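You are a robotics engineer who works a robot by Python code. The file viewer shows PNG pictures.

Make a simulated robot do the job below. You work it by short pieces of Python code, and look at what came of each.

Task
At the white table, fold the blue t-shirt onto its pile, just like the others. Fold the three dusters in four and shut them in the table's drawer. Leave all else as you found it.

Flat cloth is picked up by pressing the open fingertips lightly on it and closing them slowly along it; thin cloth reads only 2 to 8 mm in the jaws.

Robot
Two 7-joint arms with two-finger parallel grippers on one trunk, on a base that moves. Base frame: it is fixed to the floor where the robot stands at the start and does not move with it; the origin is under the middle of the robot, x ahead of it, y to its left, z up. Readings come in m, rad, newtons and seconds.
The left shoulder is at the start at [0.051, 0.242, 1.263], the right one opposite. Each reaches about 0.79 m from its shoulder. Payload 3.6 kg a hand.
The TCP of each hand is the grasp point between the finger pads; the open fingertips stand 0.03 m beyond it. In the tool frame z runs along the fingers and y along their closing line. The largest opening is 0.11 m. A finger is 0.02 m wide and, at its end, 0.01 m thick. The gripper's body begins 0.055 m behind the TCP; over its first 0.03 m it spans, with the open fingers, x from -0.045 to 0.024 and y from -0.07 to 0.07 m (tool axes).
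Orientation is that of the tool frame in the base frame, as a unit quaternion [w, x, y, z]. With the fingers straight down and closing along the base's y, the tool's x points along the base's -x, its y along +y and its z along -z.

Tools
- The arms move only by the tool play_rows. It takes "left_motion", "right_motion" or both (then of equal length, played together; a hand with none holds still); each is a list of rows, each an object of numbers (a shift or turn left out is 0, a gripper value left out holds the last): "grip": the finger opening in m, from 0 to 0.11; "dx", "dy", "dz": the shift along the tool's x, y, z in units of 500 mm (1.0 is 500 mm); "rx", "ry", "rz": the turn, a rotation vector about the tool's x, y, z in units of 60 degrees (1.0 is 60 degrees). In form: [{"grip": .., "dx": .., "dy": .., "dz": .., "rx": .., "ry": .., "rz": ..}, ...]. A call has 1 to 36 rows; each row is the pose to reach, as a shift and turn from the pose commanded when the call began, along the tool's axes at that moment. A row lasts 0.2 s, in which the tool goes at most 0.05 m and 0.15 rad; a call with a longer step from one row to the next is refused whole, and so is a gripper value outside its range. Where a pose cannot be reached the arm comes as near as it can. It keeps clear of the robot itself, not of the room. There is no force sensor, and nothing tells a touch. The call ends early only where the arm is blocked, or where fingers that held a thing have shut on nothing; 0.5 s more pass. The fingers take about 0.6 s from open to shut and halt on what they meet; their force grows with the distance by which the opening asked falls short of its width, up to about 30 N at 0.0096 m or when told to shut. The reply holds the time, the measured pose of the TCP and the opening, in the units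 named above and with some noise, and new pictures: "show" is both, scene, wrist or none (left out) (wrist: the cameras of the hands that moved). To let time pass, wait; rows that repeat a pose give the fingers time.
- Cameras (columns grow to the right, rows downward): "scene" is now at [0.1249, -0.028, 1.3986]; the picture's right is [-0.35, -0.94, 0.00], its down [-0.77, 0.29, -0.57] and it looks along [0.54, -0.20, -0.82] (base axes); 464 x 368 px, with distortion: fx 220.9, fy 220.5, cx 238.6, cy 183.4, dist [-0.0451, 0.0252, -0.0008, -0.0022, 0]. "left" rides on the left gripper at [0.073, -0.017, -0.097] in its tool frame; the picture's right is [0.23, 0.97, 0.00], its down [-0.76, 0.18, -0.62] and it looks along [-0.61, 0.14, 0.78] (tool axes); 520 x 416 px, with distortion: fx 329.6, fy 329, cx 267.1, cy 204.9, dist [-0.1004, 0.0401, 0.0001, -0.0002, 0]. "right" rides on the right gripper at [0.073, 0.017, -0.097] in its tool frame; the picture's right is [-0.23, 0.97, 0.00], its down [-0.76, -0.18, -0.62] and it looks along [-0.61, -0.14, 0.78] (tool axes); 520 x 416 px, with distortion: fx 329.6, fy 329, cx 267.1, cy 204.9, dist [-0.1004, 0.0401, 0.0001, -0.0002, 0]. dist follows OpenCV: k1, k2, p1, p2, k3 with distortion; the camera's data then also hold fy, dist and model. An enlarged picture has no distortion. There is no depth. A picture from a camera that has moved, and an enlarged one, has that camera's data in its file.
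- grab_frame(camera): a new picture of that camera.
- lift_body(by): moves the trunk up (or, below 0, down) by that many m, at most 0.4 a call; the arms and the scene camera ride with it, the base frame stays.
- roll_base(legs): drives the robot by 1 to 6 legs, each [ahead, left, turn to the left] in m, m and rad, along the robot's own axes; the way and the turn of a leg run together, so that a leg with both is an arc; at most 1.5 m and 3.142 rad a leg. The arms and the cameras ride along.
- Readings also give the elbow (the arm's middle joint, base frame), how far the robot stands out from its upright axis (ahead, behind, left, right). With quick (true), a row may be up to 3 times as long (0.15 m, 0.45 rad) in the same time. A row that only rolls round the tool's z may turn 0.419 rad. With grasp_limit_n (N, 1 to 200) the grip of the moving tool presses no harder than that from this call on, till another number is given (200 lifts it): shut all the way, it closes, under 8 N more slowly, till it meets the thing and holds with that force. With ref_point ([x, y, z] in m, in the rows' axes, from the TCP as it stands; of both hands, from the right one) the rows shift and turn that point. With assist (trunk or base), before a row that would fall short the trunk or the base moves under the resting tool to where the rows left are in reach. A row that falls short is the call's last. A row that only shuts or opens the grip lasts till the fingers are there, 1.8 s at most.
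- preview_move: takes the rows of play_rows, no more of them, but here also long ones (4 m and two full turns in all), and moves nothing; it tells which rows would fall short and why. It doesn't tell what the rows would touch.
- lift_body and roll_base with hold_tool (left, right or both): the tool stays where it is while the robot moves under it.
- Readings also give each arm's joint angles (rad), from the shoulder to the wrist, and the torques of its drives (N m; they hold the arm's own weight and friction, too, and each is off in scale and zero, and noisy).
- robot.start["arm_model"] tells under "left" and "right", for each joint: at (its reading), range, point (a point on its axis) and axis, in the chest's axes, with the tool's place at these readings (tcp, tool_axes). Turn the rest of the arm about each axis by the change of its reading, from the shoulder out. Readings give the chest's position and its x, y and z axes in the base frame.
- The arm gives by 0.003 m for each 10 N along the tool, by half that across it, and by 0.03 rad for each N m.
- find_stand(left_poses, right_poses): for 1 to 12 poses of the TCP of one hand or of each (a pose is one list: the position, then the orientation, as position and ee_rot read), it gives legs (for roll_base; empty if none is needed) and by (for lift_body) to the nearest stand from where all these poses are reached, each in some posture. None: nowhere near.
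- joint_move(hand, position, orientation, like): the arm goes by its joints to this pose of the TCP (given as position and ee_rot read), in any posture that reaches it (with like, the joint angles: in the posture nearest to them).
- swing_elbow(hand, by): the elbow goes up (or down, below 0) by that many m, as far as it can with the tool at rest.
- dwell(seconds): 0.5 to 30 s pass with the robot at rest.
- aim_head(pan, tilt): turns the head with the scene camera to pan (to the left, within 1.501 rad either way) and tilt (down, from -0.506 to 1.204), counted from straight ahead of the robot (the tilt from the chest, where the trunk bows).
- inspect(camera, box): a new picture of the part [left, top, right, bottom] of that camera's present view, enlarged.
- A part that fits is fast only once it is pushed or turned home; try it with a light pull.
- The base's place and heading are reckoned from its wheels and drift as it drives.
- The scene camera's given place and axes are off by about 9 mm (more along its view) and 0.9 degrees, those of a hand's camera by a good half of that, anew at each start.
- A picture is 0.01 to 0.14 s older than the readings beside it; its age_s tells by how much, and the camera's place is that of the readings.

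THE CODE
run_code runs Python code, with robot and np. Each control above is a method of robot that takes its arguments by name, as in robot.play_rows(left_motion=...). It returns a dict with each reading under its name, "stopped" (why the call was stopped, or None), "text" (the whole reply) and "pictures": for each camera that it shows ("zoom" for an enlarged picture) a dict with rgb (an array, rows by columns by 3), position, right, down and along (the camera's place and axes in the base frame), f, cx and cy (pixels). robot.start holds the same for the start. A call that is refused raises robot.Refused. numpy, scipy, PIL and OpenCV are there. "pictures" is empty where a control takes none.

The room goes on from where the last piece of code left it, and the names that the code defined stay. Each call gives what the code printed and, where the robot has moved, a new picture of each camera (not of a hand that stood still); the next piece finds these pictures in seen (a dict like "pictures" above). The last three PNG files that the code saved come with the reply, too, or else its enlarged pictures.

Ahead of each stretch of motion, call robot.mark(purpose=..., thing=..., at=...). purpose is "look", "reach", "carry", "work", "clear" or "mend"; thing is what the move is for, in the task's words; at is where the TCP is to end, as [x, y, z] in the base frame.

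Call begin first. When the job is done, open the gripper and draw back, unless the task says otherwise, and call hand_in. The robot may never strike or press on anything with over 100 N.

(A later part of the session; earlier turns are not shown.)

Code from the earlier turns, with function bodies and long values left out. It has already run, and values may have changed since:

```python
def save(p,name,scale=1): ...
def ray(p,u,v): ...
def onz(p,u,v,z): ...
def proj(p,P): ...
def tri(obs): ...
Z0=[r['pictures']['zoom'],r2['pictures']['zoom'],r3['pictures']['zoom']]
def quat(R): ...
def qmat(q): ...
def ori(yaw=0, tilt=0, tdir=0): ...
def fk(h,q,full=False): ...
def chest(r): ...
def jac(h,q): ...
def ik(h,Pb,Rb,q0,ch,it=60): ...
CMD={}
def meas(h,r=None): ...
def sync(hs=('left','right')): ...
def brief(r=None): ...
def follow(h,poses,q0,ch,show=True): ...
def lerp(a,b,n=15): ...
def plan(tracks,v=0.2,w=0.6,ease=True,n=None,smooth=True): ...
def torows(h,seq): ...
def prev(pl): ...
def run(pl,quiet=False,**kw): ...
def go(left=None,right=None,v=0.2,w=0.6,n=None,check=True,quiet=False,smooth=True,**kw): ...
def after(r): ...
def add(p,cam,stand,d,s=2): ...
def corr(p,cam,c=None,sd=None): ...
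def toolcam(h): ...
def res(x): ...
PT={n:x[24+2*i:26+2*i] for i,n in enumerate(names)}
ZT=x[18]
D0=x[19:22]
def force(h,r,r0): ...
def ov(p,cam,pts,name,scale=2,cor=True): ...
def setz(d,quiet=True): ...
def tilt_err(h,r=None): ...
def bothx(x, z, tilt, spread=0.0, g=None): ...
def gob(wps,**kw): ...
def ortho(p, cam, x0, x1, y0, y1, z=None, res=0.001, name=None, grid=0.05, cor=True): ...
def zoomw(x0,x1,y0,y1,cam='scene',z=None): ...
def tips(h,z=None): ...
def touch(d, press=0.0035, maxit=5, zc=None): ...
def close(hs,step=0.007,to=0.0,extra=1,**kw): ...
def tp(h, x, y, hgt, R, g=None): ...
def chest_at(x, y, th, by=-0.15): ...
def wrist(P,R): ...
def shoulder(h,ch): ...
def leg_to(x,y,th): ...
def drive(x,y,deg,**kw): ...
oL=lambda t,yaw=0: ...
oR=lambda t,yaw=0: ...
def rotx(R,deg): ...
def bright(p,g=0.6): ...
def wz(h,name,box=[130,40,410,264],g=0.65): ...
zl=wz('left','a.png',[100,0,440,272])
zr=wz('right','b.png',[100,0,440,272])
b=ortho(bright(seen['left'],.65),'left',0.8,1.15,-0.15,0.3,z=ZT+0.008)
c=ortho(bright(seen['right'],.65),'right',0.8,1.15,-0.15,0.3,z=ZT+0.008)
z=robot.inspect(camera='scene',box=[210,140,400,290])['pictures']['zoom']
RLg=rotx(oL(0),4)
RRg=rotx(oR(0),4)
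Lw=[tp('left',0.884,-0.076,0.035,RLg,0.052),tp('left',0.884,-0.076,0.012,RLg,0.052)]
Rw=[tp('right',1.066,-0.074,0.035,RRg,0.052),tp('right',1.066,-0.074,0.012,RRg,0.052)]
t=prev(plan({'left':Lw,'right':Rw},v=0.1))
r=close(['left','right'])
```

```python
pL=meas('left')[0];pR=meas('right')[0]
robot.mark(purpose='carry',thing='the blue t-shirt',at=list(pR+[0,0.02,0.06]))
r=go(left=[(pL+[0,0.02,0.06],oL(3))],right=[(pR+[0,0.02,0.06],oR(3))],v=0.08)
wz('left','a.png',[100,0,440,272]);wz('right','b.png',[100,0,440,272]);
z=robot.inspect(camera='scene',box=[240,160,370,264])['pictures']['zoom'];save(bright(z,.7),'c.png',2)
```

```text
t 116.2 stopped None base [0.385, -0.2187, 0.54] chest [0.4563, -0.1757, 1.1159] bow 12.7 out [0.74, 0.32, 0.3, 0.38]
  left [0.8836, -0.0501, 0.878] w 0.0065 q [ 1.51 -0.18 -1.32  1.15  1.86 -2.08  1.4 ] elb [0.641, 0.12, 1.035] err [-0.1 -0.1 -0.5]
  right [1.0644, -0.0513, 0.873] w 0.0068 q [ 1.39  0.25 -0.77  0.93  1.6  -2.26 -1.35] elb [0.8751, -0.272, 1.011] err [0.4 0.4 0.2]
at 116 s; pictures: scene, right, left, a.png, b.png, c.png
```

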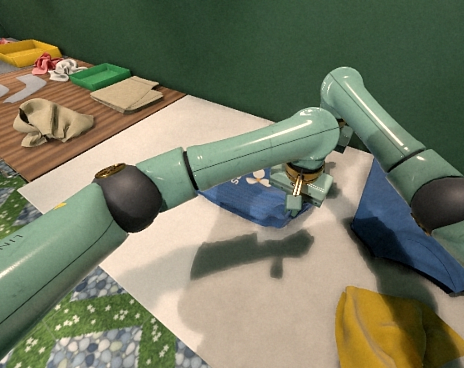

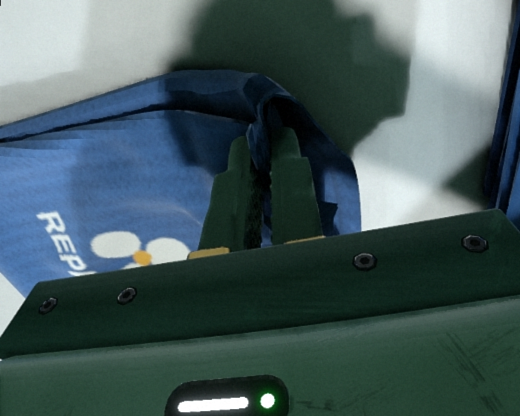

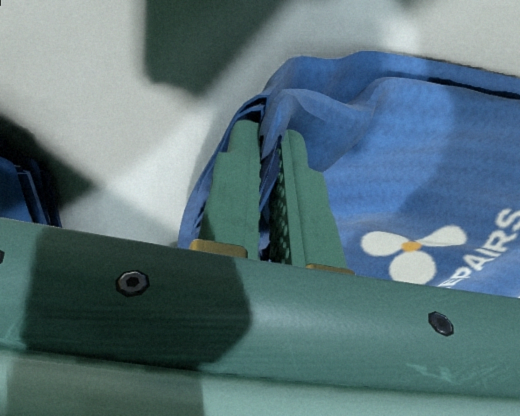

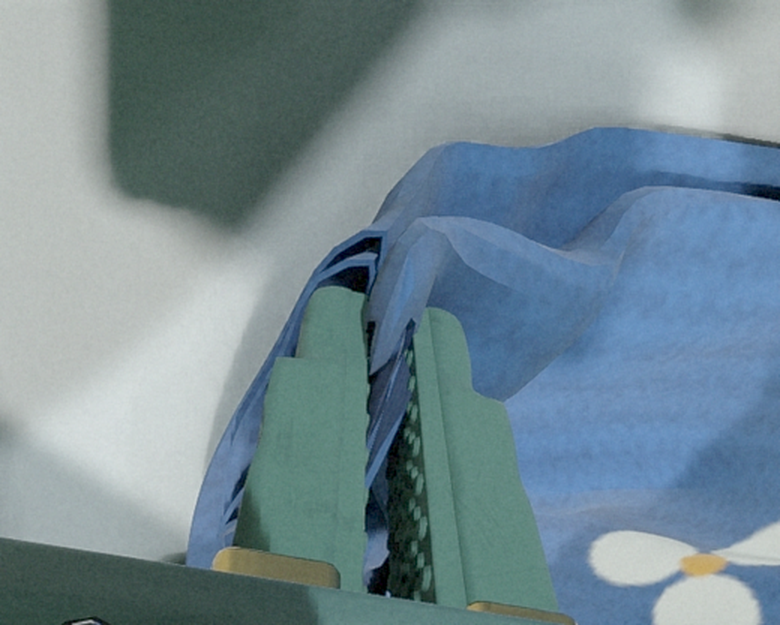

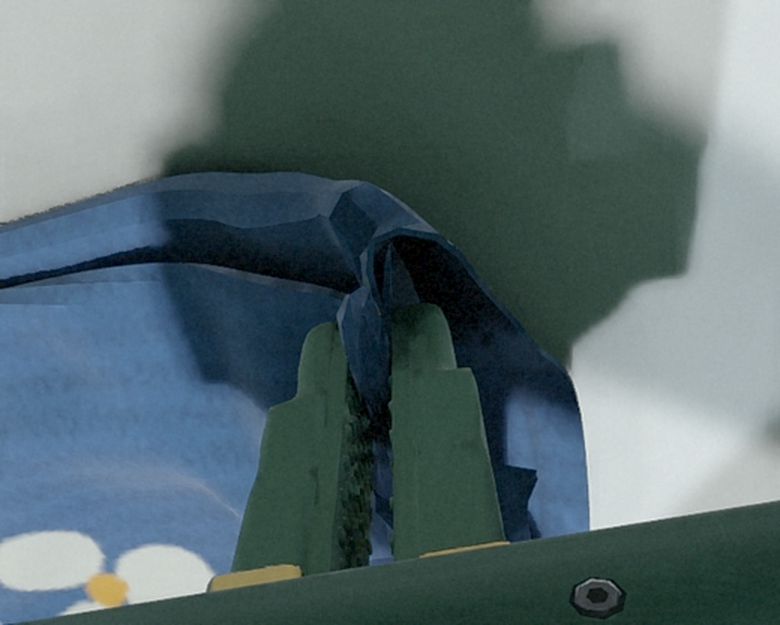

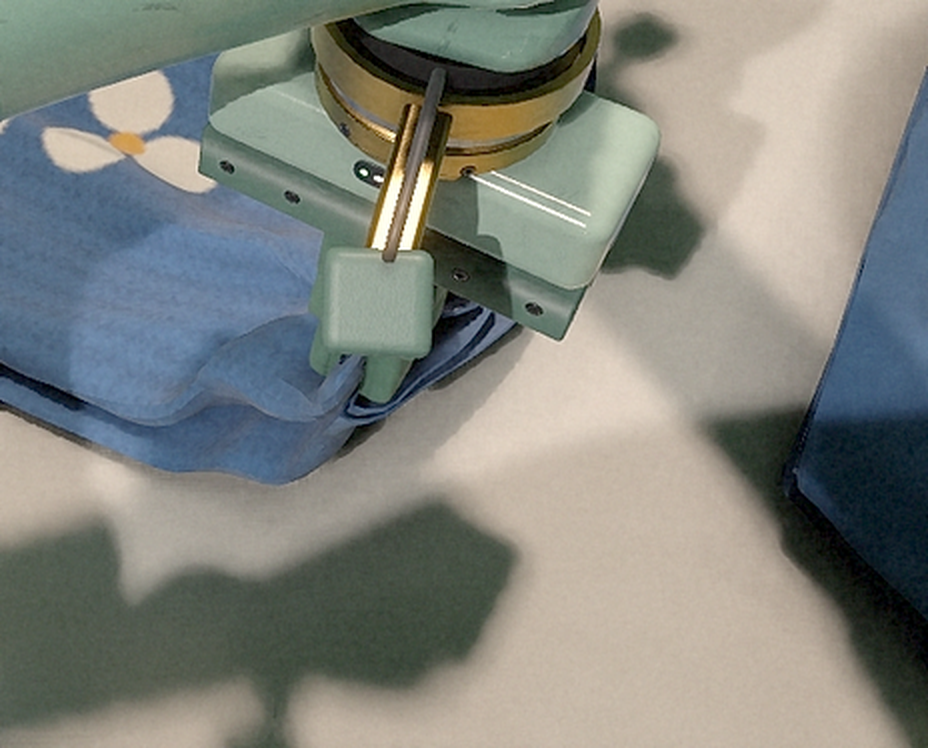

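```python
def pk(x,y,hgt,psi,lean,sep=0.208,g=None):
    u=np.array([-np.sin(np.radians(psi)),np.cos(np.radians(psi))])*sep/2
    return tp('left',x+u[0],y+u[1],hgt,ori(psi-90,lean,psi),g),tp('right',x-u[0],y-u[1],hgt,ori(psi+90,lean,psi),g)
def gopk(wps,dry=False,**kw):
    W=[pk(*w) for w in wps];d=dict(left=[w[0] for w in W],right=[w[1] for w in W])
    if dry: return print(prev(plan(d)))
    return go(**d,**kw)
wps=[(0.97,0.02,0.17,86,10,0.2),(0.95,0.09,0.30,78,25,0.205),(0.93,0.09,0.38,60,42),(0.91,0.055,0.41,35,60)]
gopk(wps,dry=True)
```

```text
every row is in reach
at 116 s; pictures: scene
```

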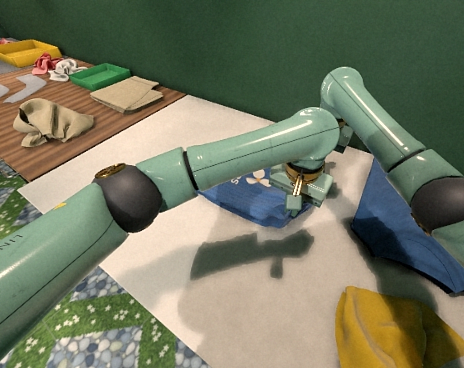

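```python
robot.mark(purpose='carry',thing='the blue t-shirt',at=[0.95,-0.04,1.2])
r=gopk(wps,v=0.13,w=0.45)
```

```text
t 121.4 stopped None base [0.385, -0.2187, 0.54] chest [0.4563, -0.1758, 1.1156] bow 12.7 out [0.6, 0.32, 0.39, 0.45]
  left [0.8288, 0.1251, 1.2076] w 0.006 q [ 2.12  0.37 -1.28  1.9   1.76 -2.3   0.67] elb [0.5438, 0.2619, 1.2161] err [-0.3 -0.2 -0.9]
  right [0.9488, -0.045, 1.2031] w 0.0063 q [ 1.72  0.5  -0.8   2.02  1.64 -2.37  0.26] elb [0.908, -0.3377, 1.11] err [0.4 0.1 0.1]
at 121 s; pictures: scene, right, left
```

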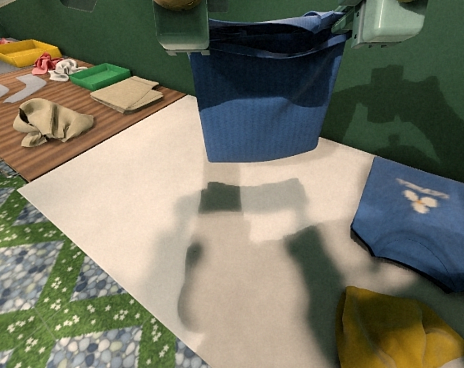

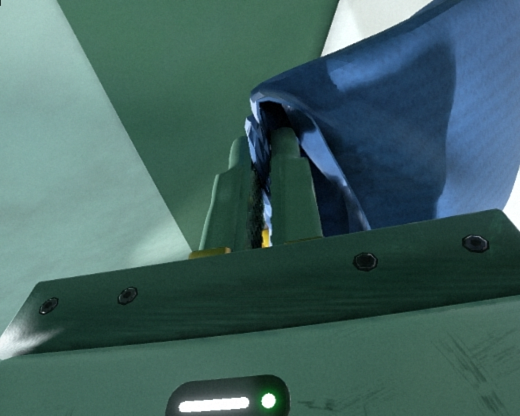

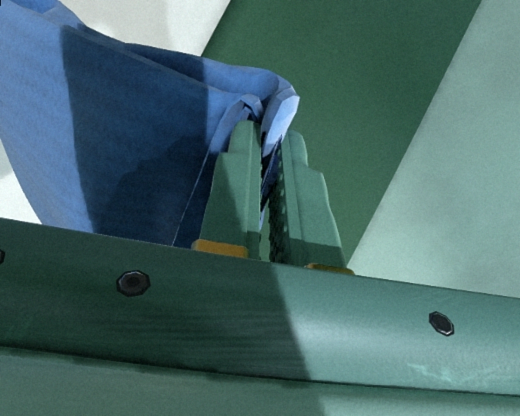

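```python
p0=corr(robot.start['pictures']['right'],'right',sd=D0)
print(onz(p0,110,2,0),onz(p0,163,128,0),onz(p0,214,252,0))
S=corr(seen['scene'],'scene');print('FL',onz(S,374,156,0.812),'NL',onz(S,352,229,0.81),'logo',onz(S,419,202,0.808),'tabFL',onz(S,193,96,ZT),'tabNL',onz(S,19,186,ZT))
print(robot.find_stand(left_poses=[list(pk(1.235,-0.32,0.35,-1,80)[0][0])+quat(pk(1.235,-0.32,0.35,-1,80)[0][1])],right_poses=[list(pk(1.235,-0.32,0.35,-1,80)[1][0])+quat(pk(1.235,-0.32,0.35,-1,80)[1][1])])['text'])
z=robot.inspect(camera='scene',box=[150,0,380,182])['pictures']['zoom'];save(bright(z,.7),'c.png',2)
```

```text
[ 0.1807 -0.7108  0.    ] [ 0.5399 -0.7196  0.    ] [ 1.1009 -0.7447 -0.    ]
FL [ 1.2519 -0.1961  0.812 ] NL [ 0.9372 -0.1936  0.81  ] logo [ 1.1154 -0.3303  0.808 ] tabFL [1.3444 0.6331 0.778 ] tabNL [0.597  0.7033 0.778 ]
legs: None
by: None
at 122 s; pictures: scene, c.png
```

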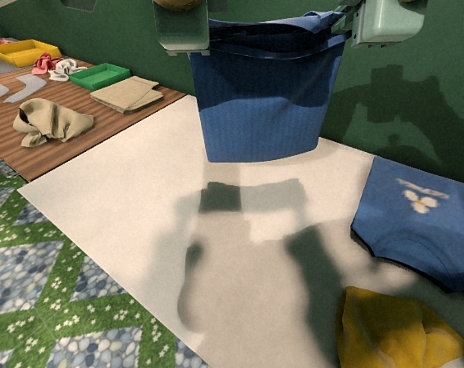

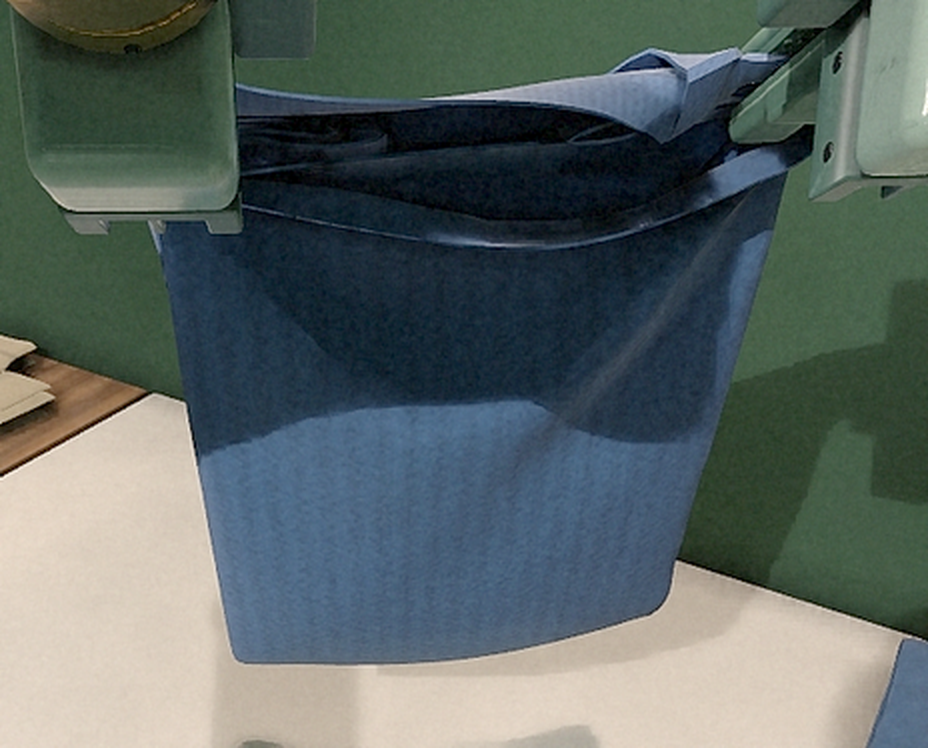

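```python
robot.mark(purpose='carry',thing='the blue t-shirt',at=[1.07,-0.42,1.2])
r=gopk([(1.0,0.11,0.41,36.5,72)],v=0.1)
r=drive(0.39,-0.205,-7)
z=robot.inspect(camera='scene',box=[130,20,380,220])['pictures']['zoom'];save(bright(z,.7),'c.png',2)
```

```text
t 124.5 stopped None base [0.385, -0.2187, 0.54] chest [0.4563, -0.1755, 1.1156] bow 12.7 out [0.71, 0.32, 0.38, 0.43]
  left [0.9145, 0.1768, 1.2013] w 0.0054 q [ 1.95  0.32 -1.28  1.67  1.14 -1.95  0.31] elb [0.5681, 0.2558, 1.1668] err [-0.7  0.2 -1.5]
  right [1.0392, 0.0098, 1.197] w 0.0063 q [ 1.57  0.42 -0.77  1.75  0.98 -1.76 -0.29] elb [0.902, -0.3182, 1.0691] err [ 0.3  0.4 -0.3]
t 126.7 stopped None base [0.3929, -0.2006, -0.118] chest [0.4721, -0.212, 1.1151] bow 12.7 out [0.71, 0.31, 0.38, 0.42]
  left [1.0506, -0.2161, 1.2013] w 0.0054 q [ 1.95  0.32 -1.28  1.66  1.14 -1.95  0.31] elb [0.8261, 0.059, 1.167] err [0. 0. 0.]
  right [1.0458, -0.424, 1.1967] w 0.0063 q [ 1.57  0.42 -0.77  1.75  0.98 -1.75 -0.29] elb [0.736, -0.5981, 1.069] err [0. 0. 0.]
at 127 s; pictures: scene, right, left, c.png
```

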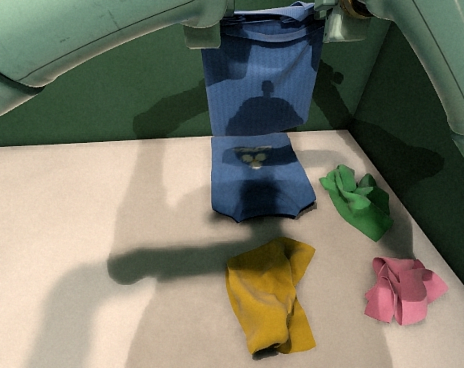

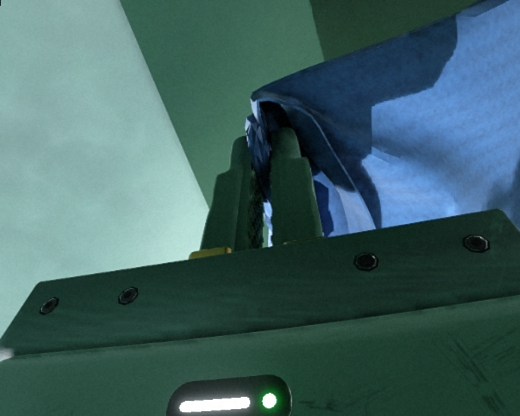

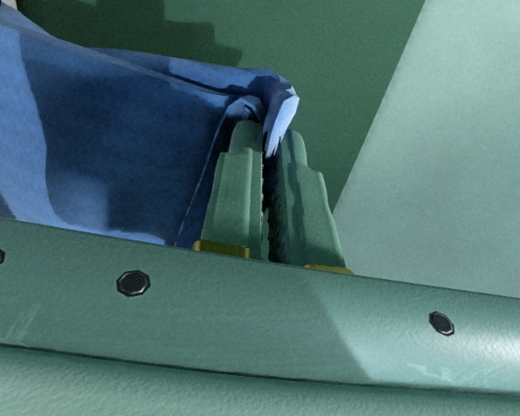

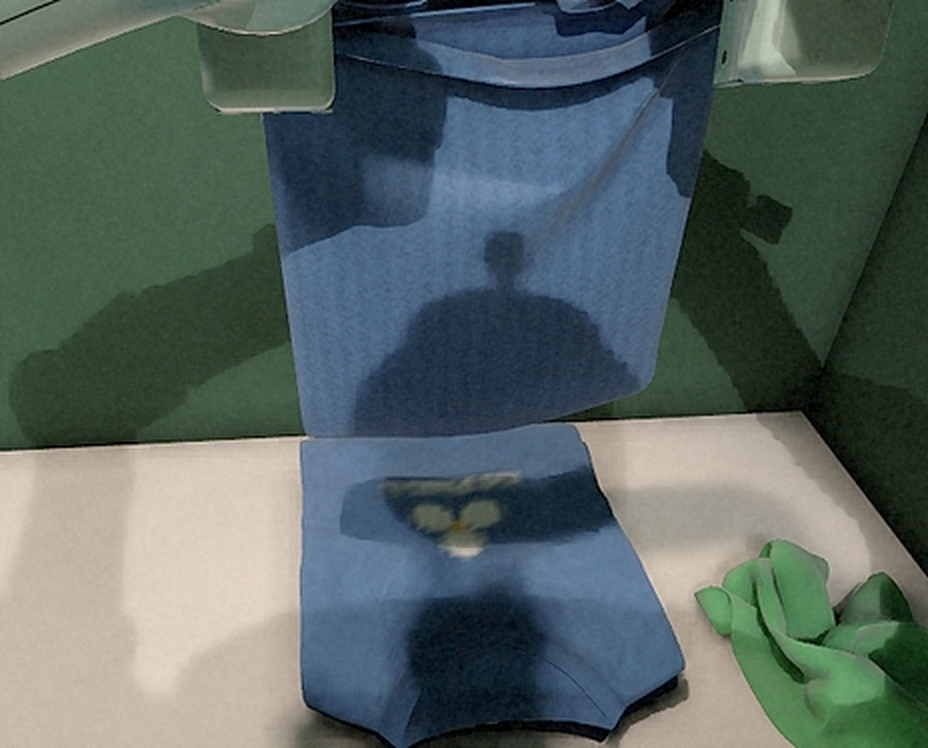

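```python
Zc=corr(z,'scene')
for n,q in dict(FL=(301,440),FR=(577,424),NL=(305,702),NR=(686,670),cR=(611,730)).items(): print(n,onz(Zc,q[0]/2,q[1]/2,0.811))
print('tabFR',onz(Zc,801/2,411/2,ZT),PT['tabFR'])
def onx(p,u,v,x):
    o,d=ray(p,u,v);return o+d*(x-o[0])/d[0]
for x in (1.06,1.08,1.10,1.12): print(x,onx(Zc,305/2,436/2,x),onx(Zc,480/2,428/2,x),onx(Zc,648/2,390/2,x))
z2=robot.inspect(camera='scene',box=[130,20,380,220])['pictures']['zoom'];save(bright(z2,.7),'c.png',2)
```

```text
FL [ 1.2576 -0.2023  0.811 ]
FR [ 1.2498 -0.4736  0.811 ]
NL [ 0.9406 -0.1957  0.811 ]
NR [ 0.9359 -0.4686  0.811 ]
cR [ 0.8919 -0.4     0.811 ]
tabFR [ 1.2908 -0.7359  0.778 ] [ 1.2831 -0.7233]
1.06 [ 1.06   -0.2128  0.9483] [ 1.06   -0.3332  0.9443] [ 1.06   -0.4483  0.9648]
1.08 [ 1.08   -0.2122  0.9348] [ 1.08   -0.3378  0.9306] [ 1.08   -0.4578  0.952 ]
1.1 [ 1.1    -0.2116  0.9214] [ 1.1    -0.3423  0.917 ] [ 1.1    -0.4673  0.9393]
1.12 [ 1.12   -0.2109  0.9079] [ 1.12   -0.3469  0.9033] [ 1.12   -0.4768  0.9265]
at 128 s; pictures: c.png
```

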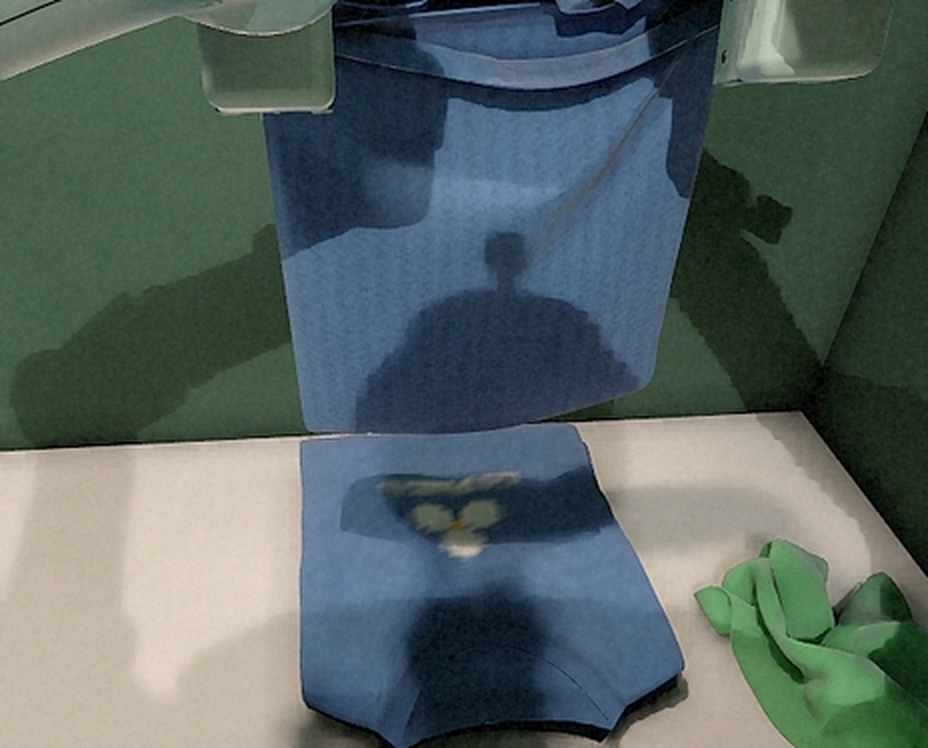

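```python
robot.mark(purpose='carry',thing='the blue t-shirt',at=[1.21,-0.425,1.11])
r=gopk([(1.20,-0.322,0.37,-1.3,78),(1.242,-0.323,0.335,-1.3,80)],v=0.08)
z=robot.inspect(camera='scene',box=[160,20,350,170])['pictures']['zoom'];save(bright(z,.7),'c.png',2)
```

```text
t 131.7 stopped None base [0.3929, -0.2007, -0.118] chest [0.472, -0.2124, 1.1153] bow 12.7 out [0.87, 0.31, 0.32, 0.35]
  left [1.2141, -0.2182, 1.1246] w 0.0054 q [ 1.84  0.12 -1.47  0.93  0.58 -1.11  0.02] elb [0.8311, -0.003, 1.1292] err [-0.7  0.2  0.9]
  right [1.2096, -0.4266, 1.1183] w 0.0063 q [ 1.61  0.18 -0.94  0.92  0.46 -0.82 -0.6 ] elb [0.763, -0.5249, 1.071] err [-0.5 -0.3  0.1]
at 132 s; pictures: scene, right, left, c.png
```

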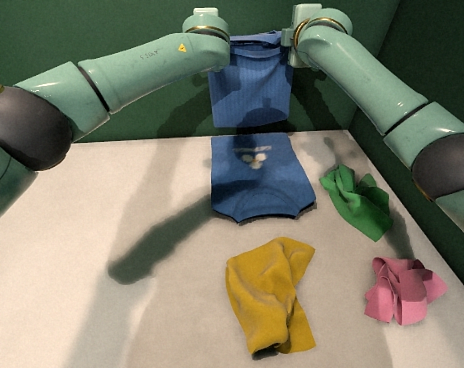

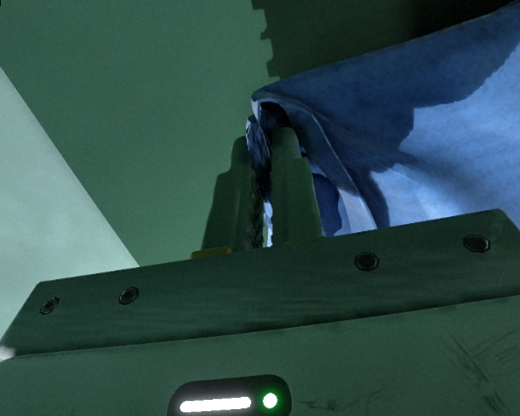

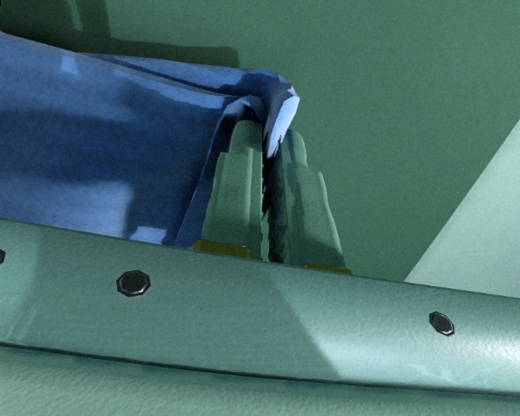

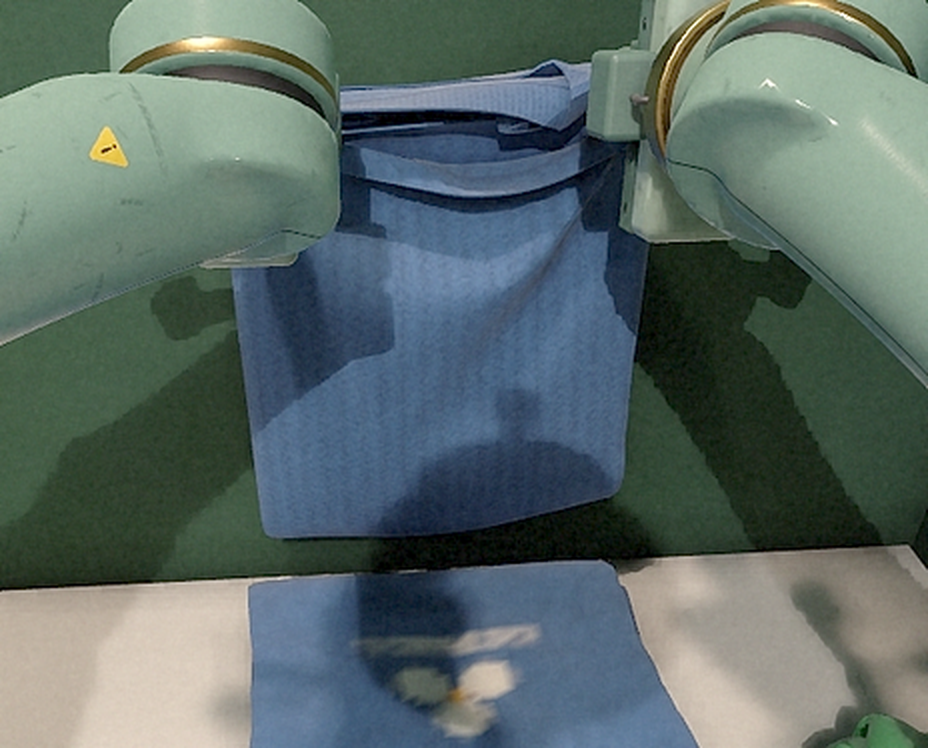

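```python
Z1=corr(z2,'scene');Z1['position']=Z1['position']+np.array([0.1645,-0.0024,-0.0738]);Z2=corr(z,'scene')
print(tri([(Z1,305/2,431/2),(Z2,267/2,536/2)]));print(tri([(Z1,648/2,389/2),(Z2,617/2,494/2)]))
for x in (1.24,1.26,1.28): print(x,onx(Z2,267/2,536/2,x),onx(Z2,430/2,535/2,x),onx(Z2,617/2,494/2,x))
```

```text
(array([ 1.362 , -0.2143,  0.7856]), [array([1.6, 0.6]), array([-1.6, -0.6])])
(array([ 1.3007, -0.4869,  0.8401]), [array([-0.5,  1.7]), array([ 0.5, -1.8])])
1.24 [ 1.24   -0.2187  0.8601] [ 1.24   -0.3328  0.8516] [ 1.24   -0.4643  0.8736]
1.26 [ 1.26   -0.2184  0.8477] [ 1.26   -0.336   0.8389] [ 1.26   -0.4716  0.8616]
1.28 [ 1.28   -0.2181  0.8352] [ 1.28   -0.3393  0.8262] [ 1.28   -0.479   0.8496]
at 132 s; pictures: none, as the robot has not moved
```

```python
robot.mark(purpose='carry',thing='the blue t-shirt',at=[1.07,-0.425,0.96])
r=gopk([(1.236,-0.323,0.295,-1.3,76),(1.19,-0.323,0.245,-1.3,64),(1.10,-0.322,0.17,-1.3,42)],v=0.08,w=0.35)
z=robot.inspect(camera='scene',box=[170,80,340,230])['pictures']['zoom'];save(bright(z,.7),'c.png',2)
```

```text
t 135.2 stopped None base [0.3929, -0.2007, -0.118] chest [0.4719, -0.2125, 1.1151] bow 12.7 out [0.74, 0.31, 0.37, 0.41]
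  left [1.0813, -0.2181, 0.9769] w 0.0049 q [ 1.68  0.27 -1.38  1.4   1.29 -1.73  0.17] elb [0.831, 0.0438, 1.0839] err [-1.  -0.5  1.1]
  right [1.0767, -0.4264, 0.9706] w 0.0061 q [ 1.37  0.37 -0.89  1.45  1.13 -1.7  -0.38] elb [0.7281, -0.58, 1.007] err [-0.9 -0.9  0.3]
at 135 s; pictures: scene, right, left, c.png
```

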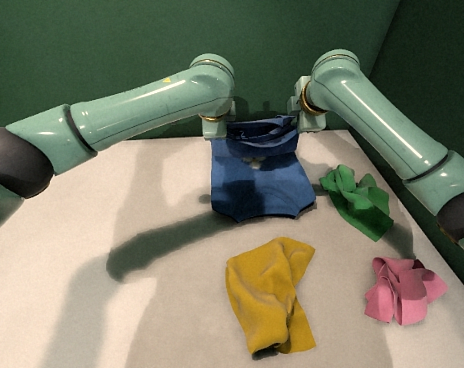

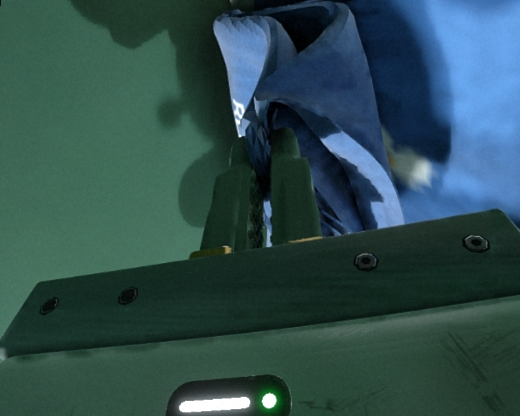

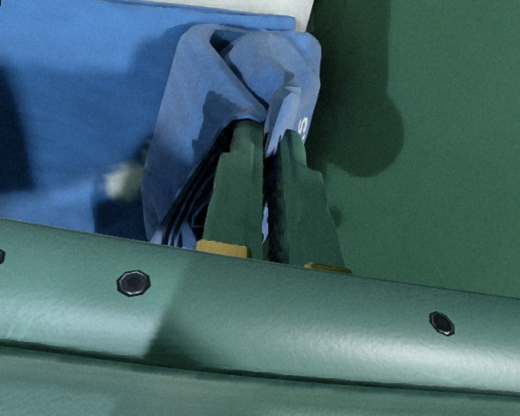

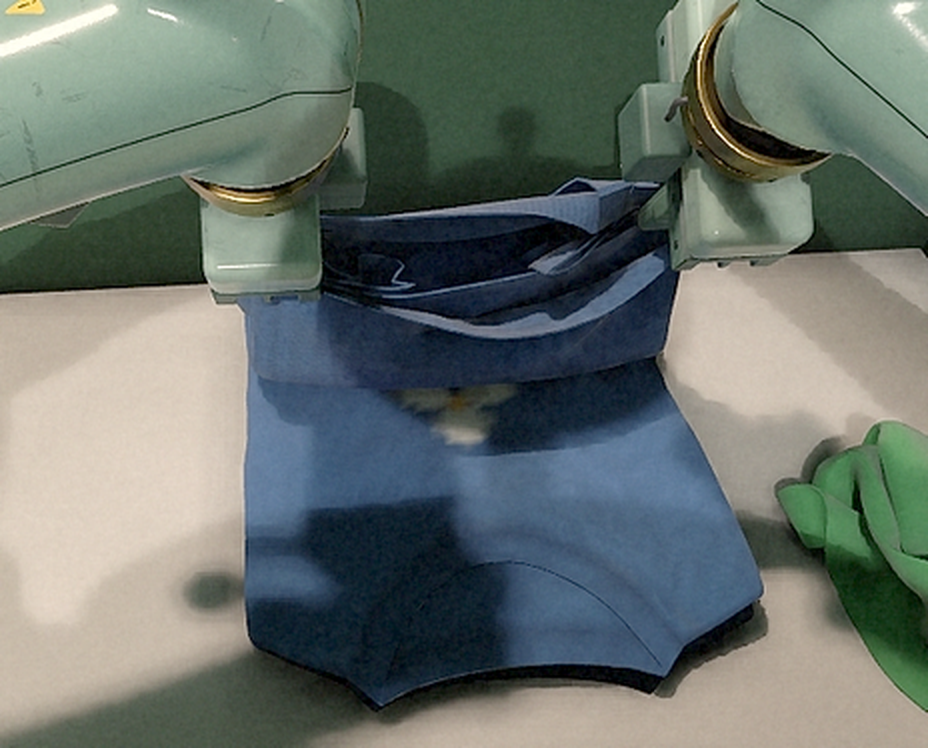

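```python
a=ortho(bright(seen['left']),'left',0.85,1.33,-0.52,-0.15,z=0.82);b=ortho(bright(seen['right']),'right',0.85,1.33,-0.52,-0.15,z=0.82)
save(np.hstack([a,b]),'a.png')
robot.mark(purpose='carry',thing='the blue t-shirt',at=[0.96,-0.425,0.87])
r=gopk([(1.02,-0.322,0.11,-1.3,22),(0.968,-0.322,0.065,-1.3,6)],v=0.08,w=0.35)
z=robot.inspect(camera='scene',box=[170,100,340,240])['pictures']['zoom'];save(bright(z,.7),'c.png',2)
```

```text
t 138.1 stopped None base [0.3929, -0.2007, -0.118] chest [0.4718, -0.2124, 1.1151] bow 12.7 out [0.65, 0.31, 0.36, 0.43]
  left [0.9665, -0.2187, 0.8801] w 0.005 q [ 1.59  0.28 -1.41  1.42  1.91 -1.96  0.29] elb [0.8271, 0.0449, 1.0552] err [-0.7 -0.7  1.8]
  right [0.9621, -0.4264, 0.8737] w 0.006 q [ 1.33  0.44 -1.01  1.48  1.82 -2.21 -0.04] elb [0.715, -0.5961, 0.9951] err [-0.4 -0.5  0.9]
at 138 s; pictures: scene, right, left, a.png, c.png
```

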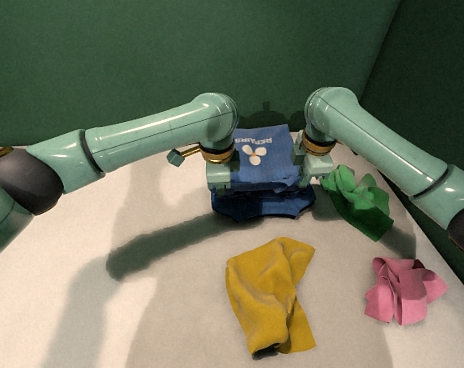

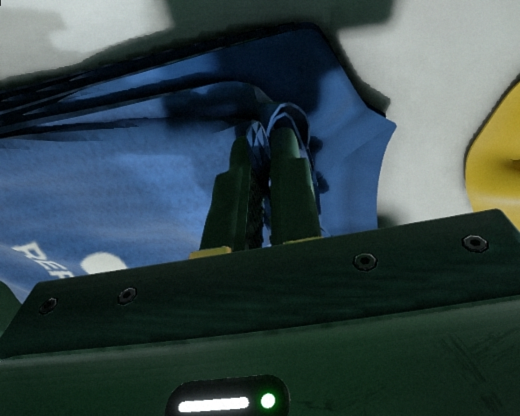

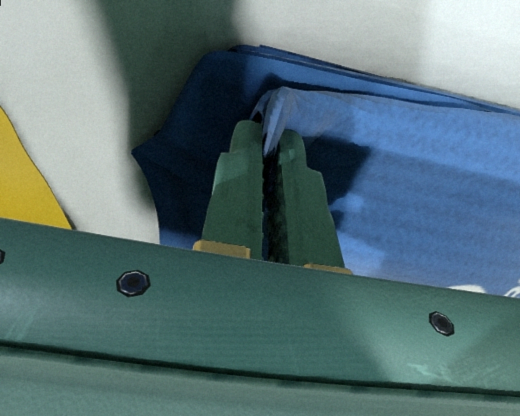

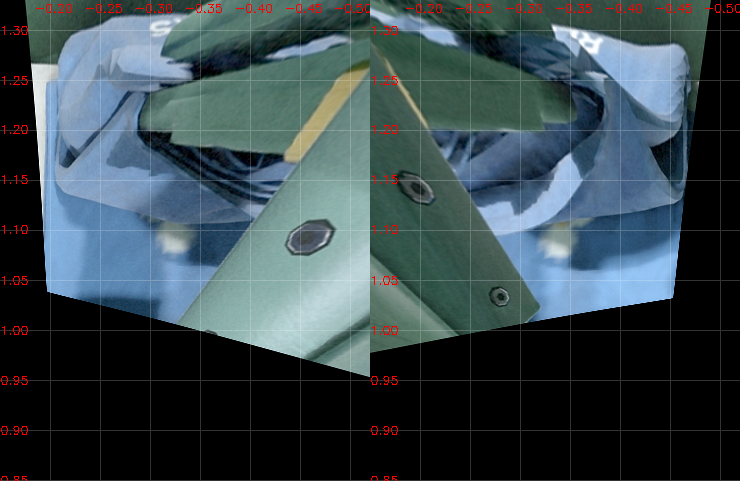

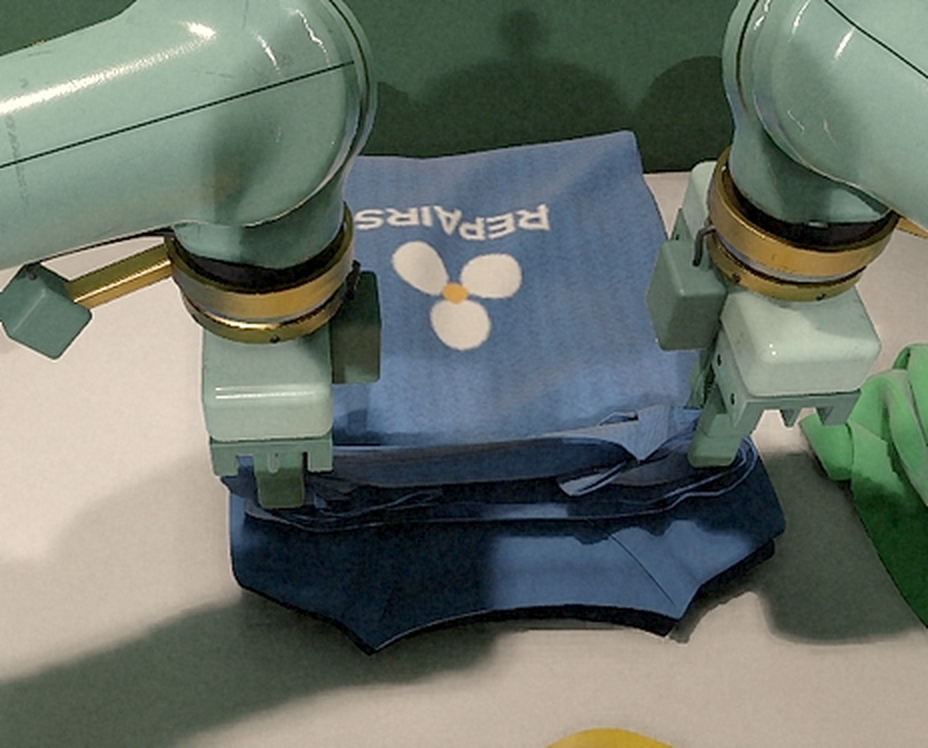

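```python
Zc=corr(z,'scene')
for zz_ in (0.82,0.83,0.84): print(zz_,onz(Zc,630/2,131/2,zz_),onz(Zc,420/2,158/2,zz_),onz(Zc,455/2,293/2,zz_))
a=ortho(bright(seen['left']),'left',0.85,1.2,-0.52,-0.15,z=0.82);b=ortho(bright(seen['right']),'right',0.85,1.2,-0.52,-0.15,z=0.82)
save(np.hstack([a,b]),'a.png',1.3)
```

```text
0.82 [ 1.2926 -0.4846  0.82  ] [ 1.278  -0.3335  0.82  ] [ 1.1311 -0.3337  0.82  ]
0.83 [ 1.2768 -0.4788  0.83  ] [ 1.2625 -0.3311  0.83  ] [ 1.1189 -0.3313  0.83  ]
0.84 [ 1.261  -0.4729  0.84  ] [ 1.247  -0.3287  0.84  ] [ 1.1068 -0.3289  0.84  ]
at 138 s; pictures: a.png
```

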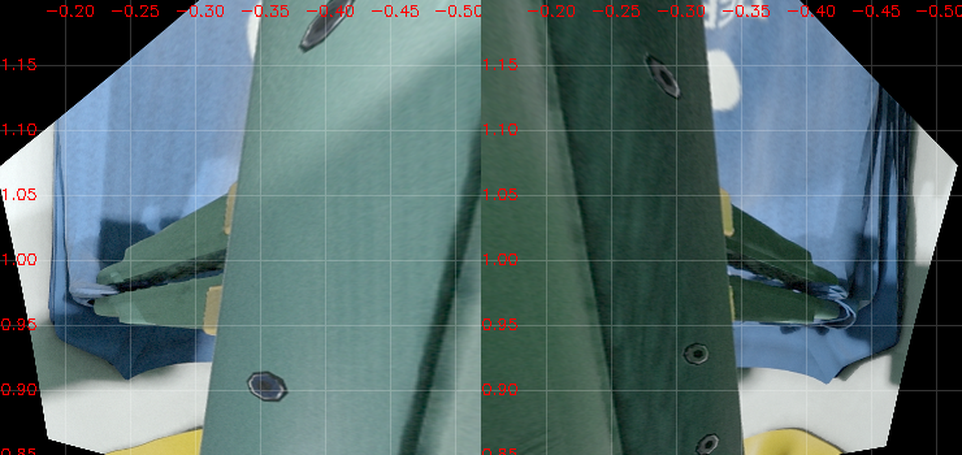

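```python
r=gopk([(0.956,-0.322,0.053,-1.3,0,0.213)],v=0.05,quiet=True)
robot.mark(purpose='clear',thing='the blue t-shirt',at=[0.9,-0.425,0.95])
r=gopk([(0.94,-0.322,0.05,-1.3,0,0.213,0.032),(0.90,-0.322,0.049,-1.3,0,0.205,0.045),(0.885,-0.322,0.075,-1.3,3,0.205,0.05)],v=0.06,quiet=True)
r=go(left=[tp('left',0.90,-0.12,0.2,ori(-91,20,-1),0.05)],right=[tp('right',0.93,-0.44,0.2,ori(89,25,-1),0.05)],v=0.15)
z=robot.inspect(camera='scene',box=[180,105,340,232])['pictures']['zoom'];save(bright(z,.7),'c.png',2)
```

```text
t 147.7 stopped None base [0.3929, -0.2007, -0.118] chest [0.4715, -0.212, 1.1161] bow 12.6 out [0.6, 0.31, 0.48, 0.49]
  left [0.8892, -0.1209, 1.0126] w 0.0512 q [ 1.91  0.68 -1.42  2.12  2.12 -2.1   0.66] elb [0.7979, 0.1661, 1.1461] err [-0.5 -1.1  0.9]
  right [0.917, -0.4405, 1.0052] w 0.0486 q [ 1.48  0.66 -0.96  1.97  1.92 -2.29  0.24] elb [0.693, -0.6551, 1.0479] err [-0.3 -0.7  0. ]
at 148 s; pictures: scene, right, left, c.png
```

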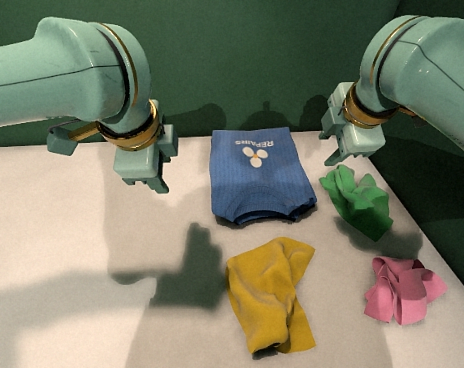

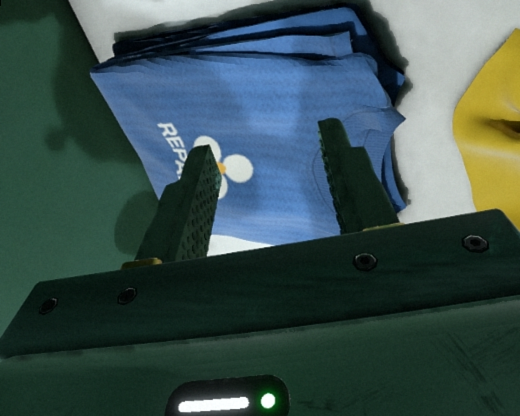

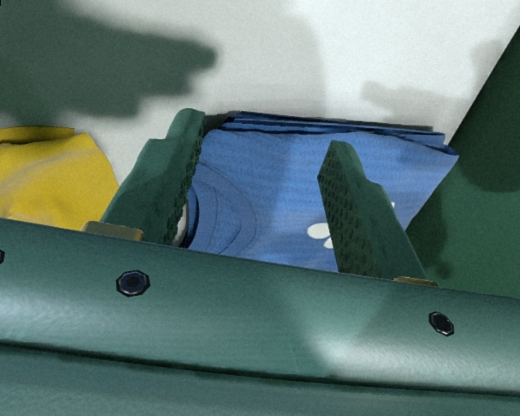

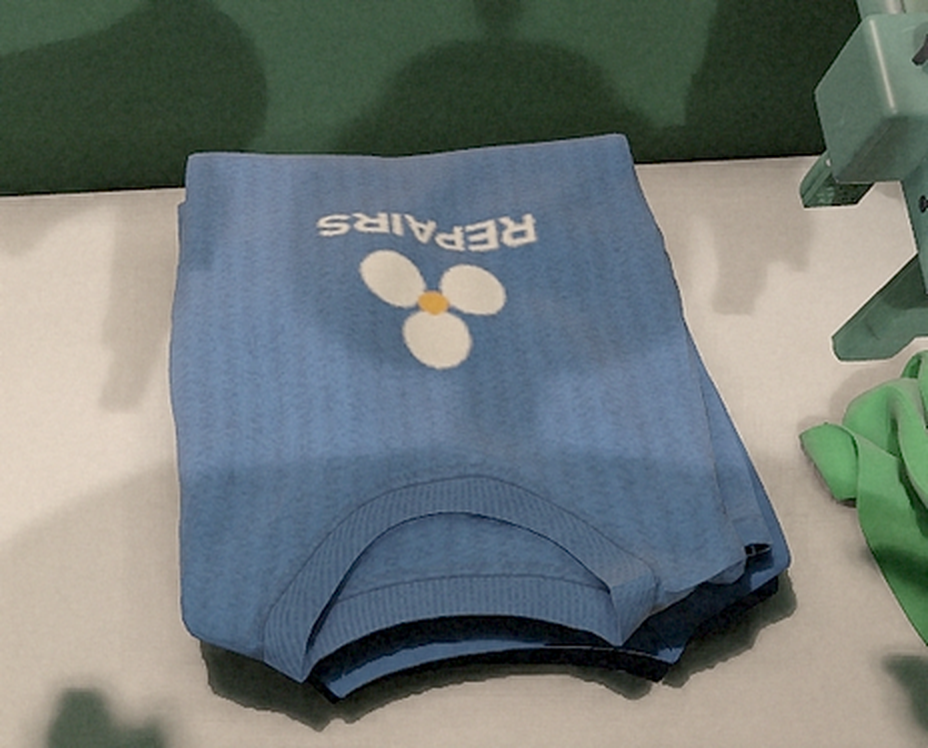

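```python
ZY=robot.inspect(camera='scene',box=[195,228,345,368])['pictures']['zoom'];save(bright(ZY,.8),'a.png',2)
ZG=robot.inspect(camera='scene',box=[305,155,415,245])['pictures']['zoom'];save(bright(ZG,.8),'b.png',2)
ZP=robot.inspect(camera='scene',box=[352,245,458,335])['pictures']['zoom'];save(bright(ZP,.8),'c.png',2)
```

```text
at 148 s; pictures: a.png, b.png, c.png
```

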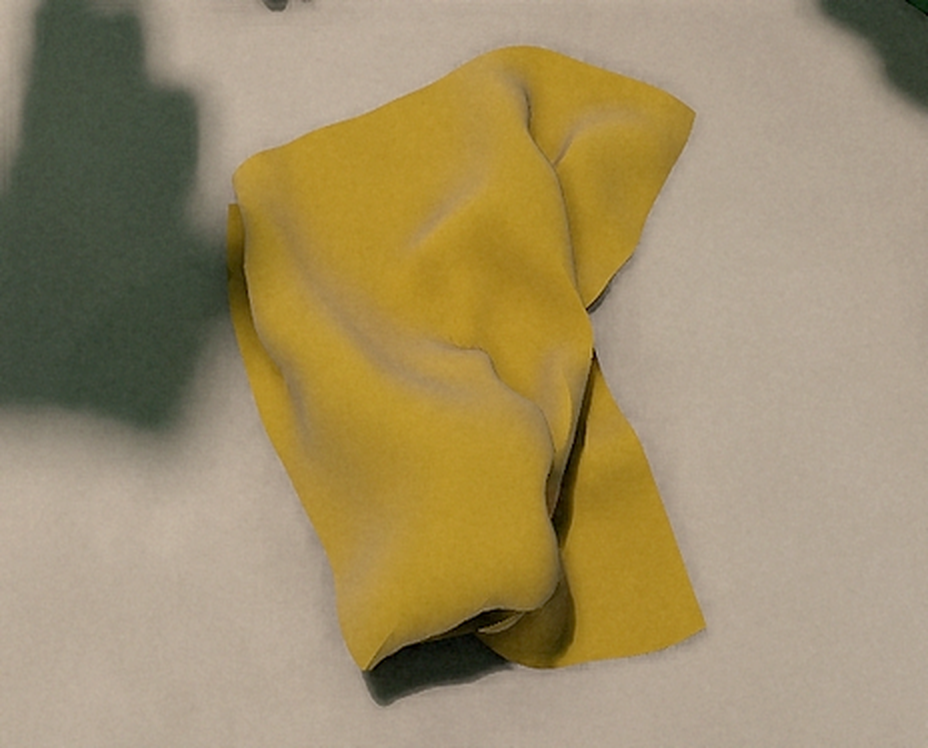

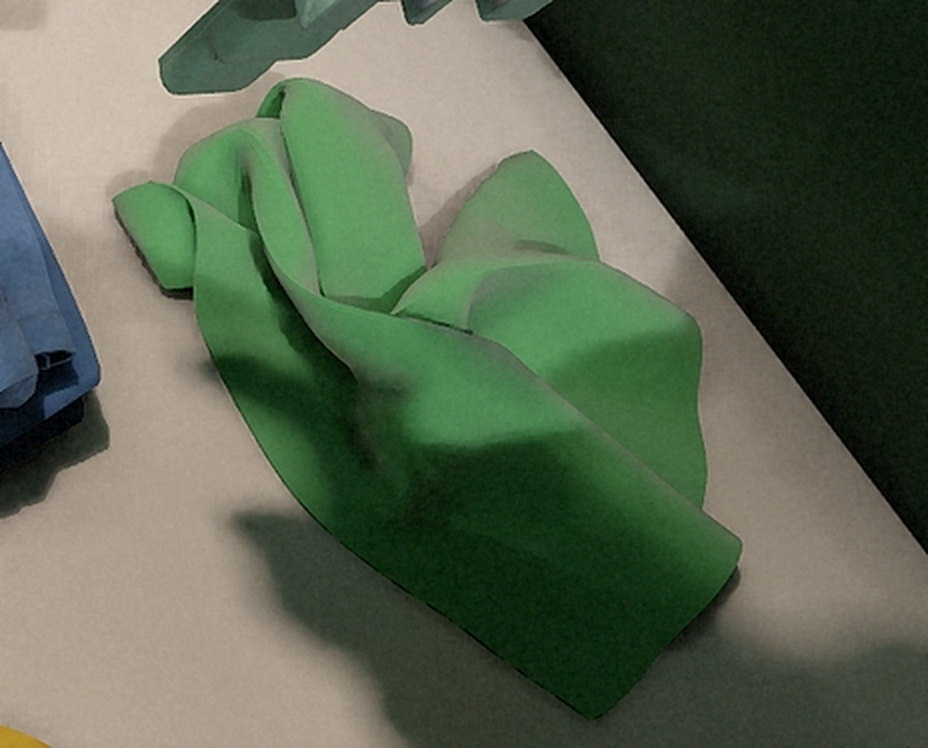

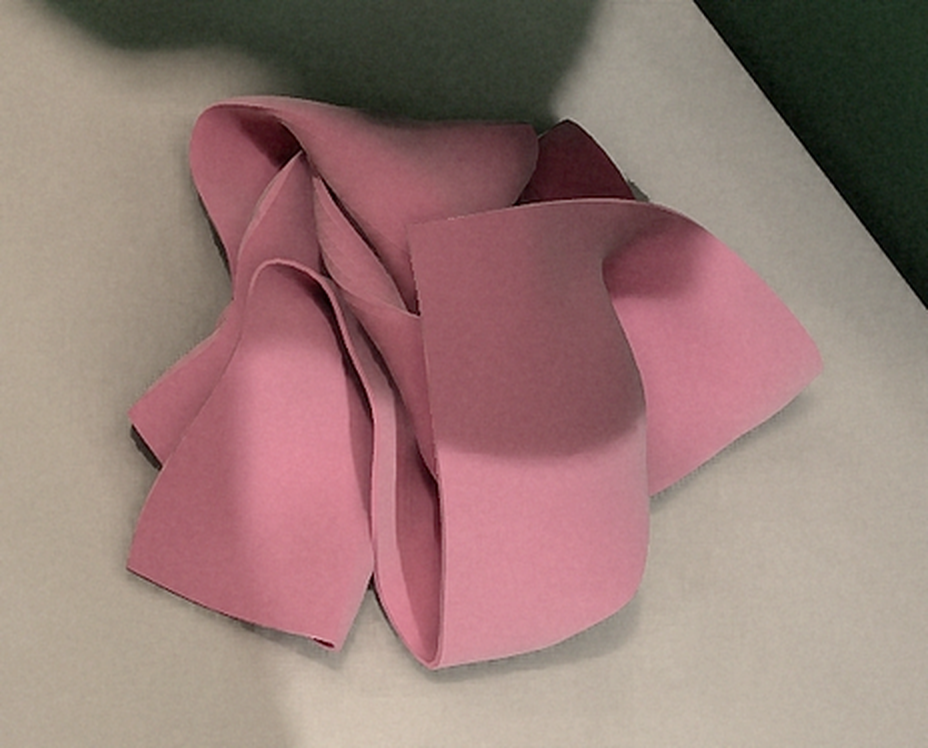

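```python
Y=corr(ZY,'scene')
for n,q,zz_ in (('A',(694,112),ZT+.002),('B',(706,628),ZT+.002),('C',(368,668),ZT+.025),('D',(230,205),ZT+.002)): print(n,onz(Y,q[0]/2,q[1]/2,zz_))
a=ortho(bright(ZY,.8),'scene',0.55,0.9,-0.45,-0.15,res=0.0006)
b=ortho(bright(zr0:=Z0[0],.8),'scene',0.52,1.15,-0.75,-0.15,res=0.0008)
save(a,'a.png');save(b,'b.png')
S=robot.grab_frame(camera='scene')['pictures']['scene'];ortho(bright(S,.8),'scene',0.52,1.15,-0.75,-0.15,res=0.0008,name='c.png');
```

```text
A [ 0.8154 -0.4295  0.78  ]
B [ 0.6342 -0.3674  0.78  ]
C [ 0.6348 -0.251   0.803 ]
D [ 0.7979 -0.2183  0.78  ]
at 148 s; pictures: a.png, b.png, c.png
```

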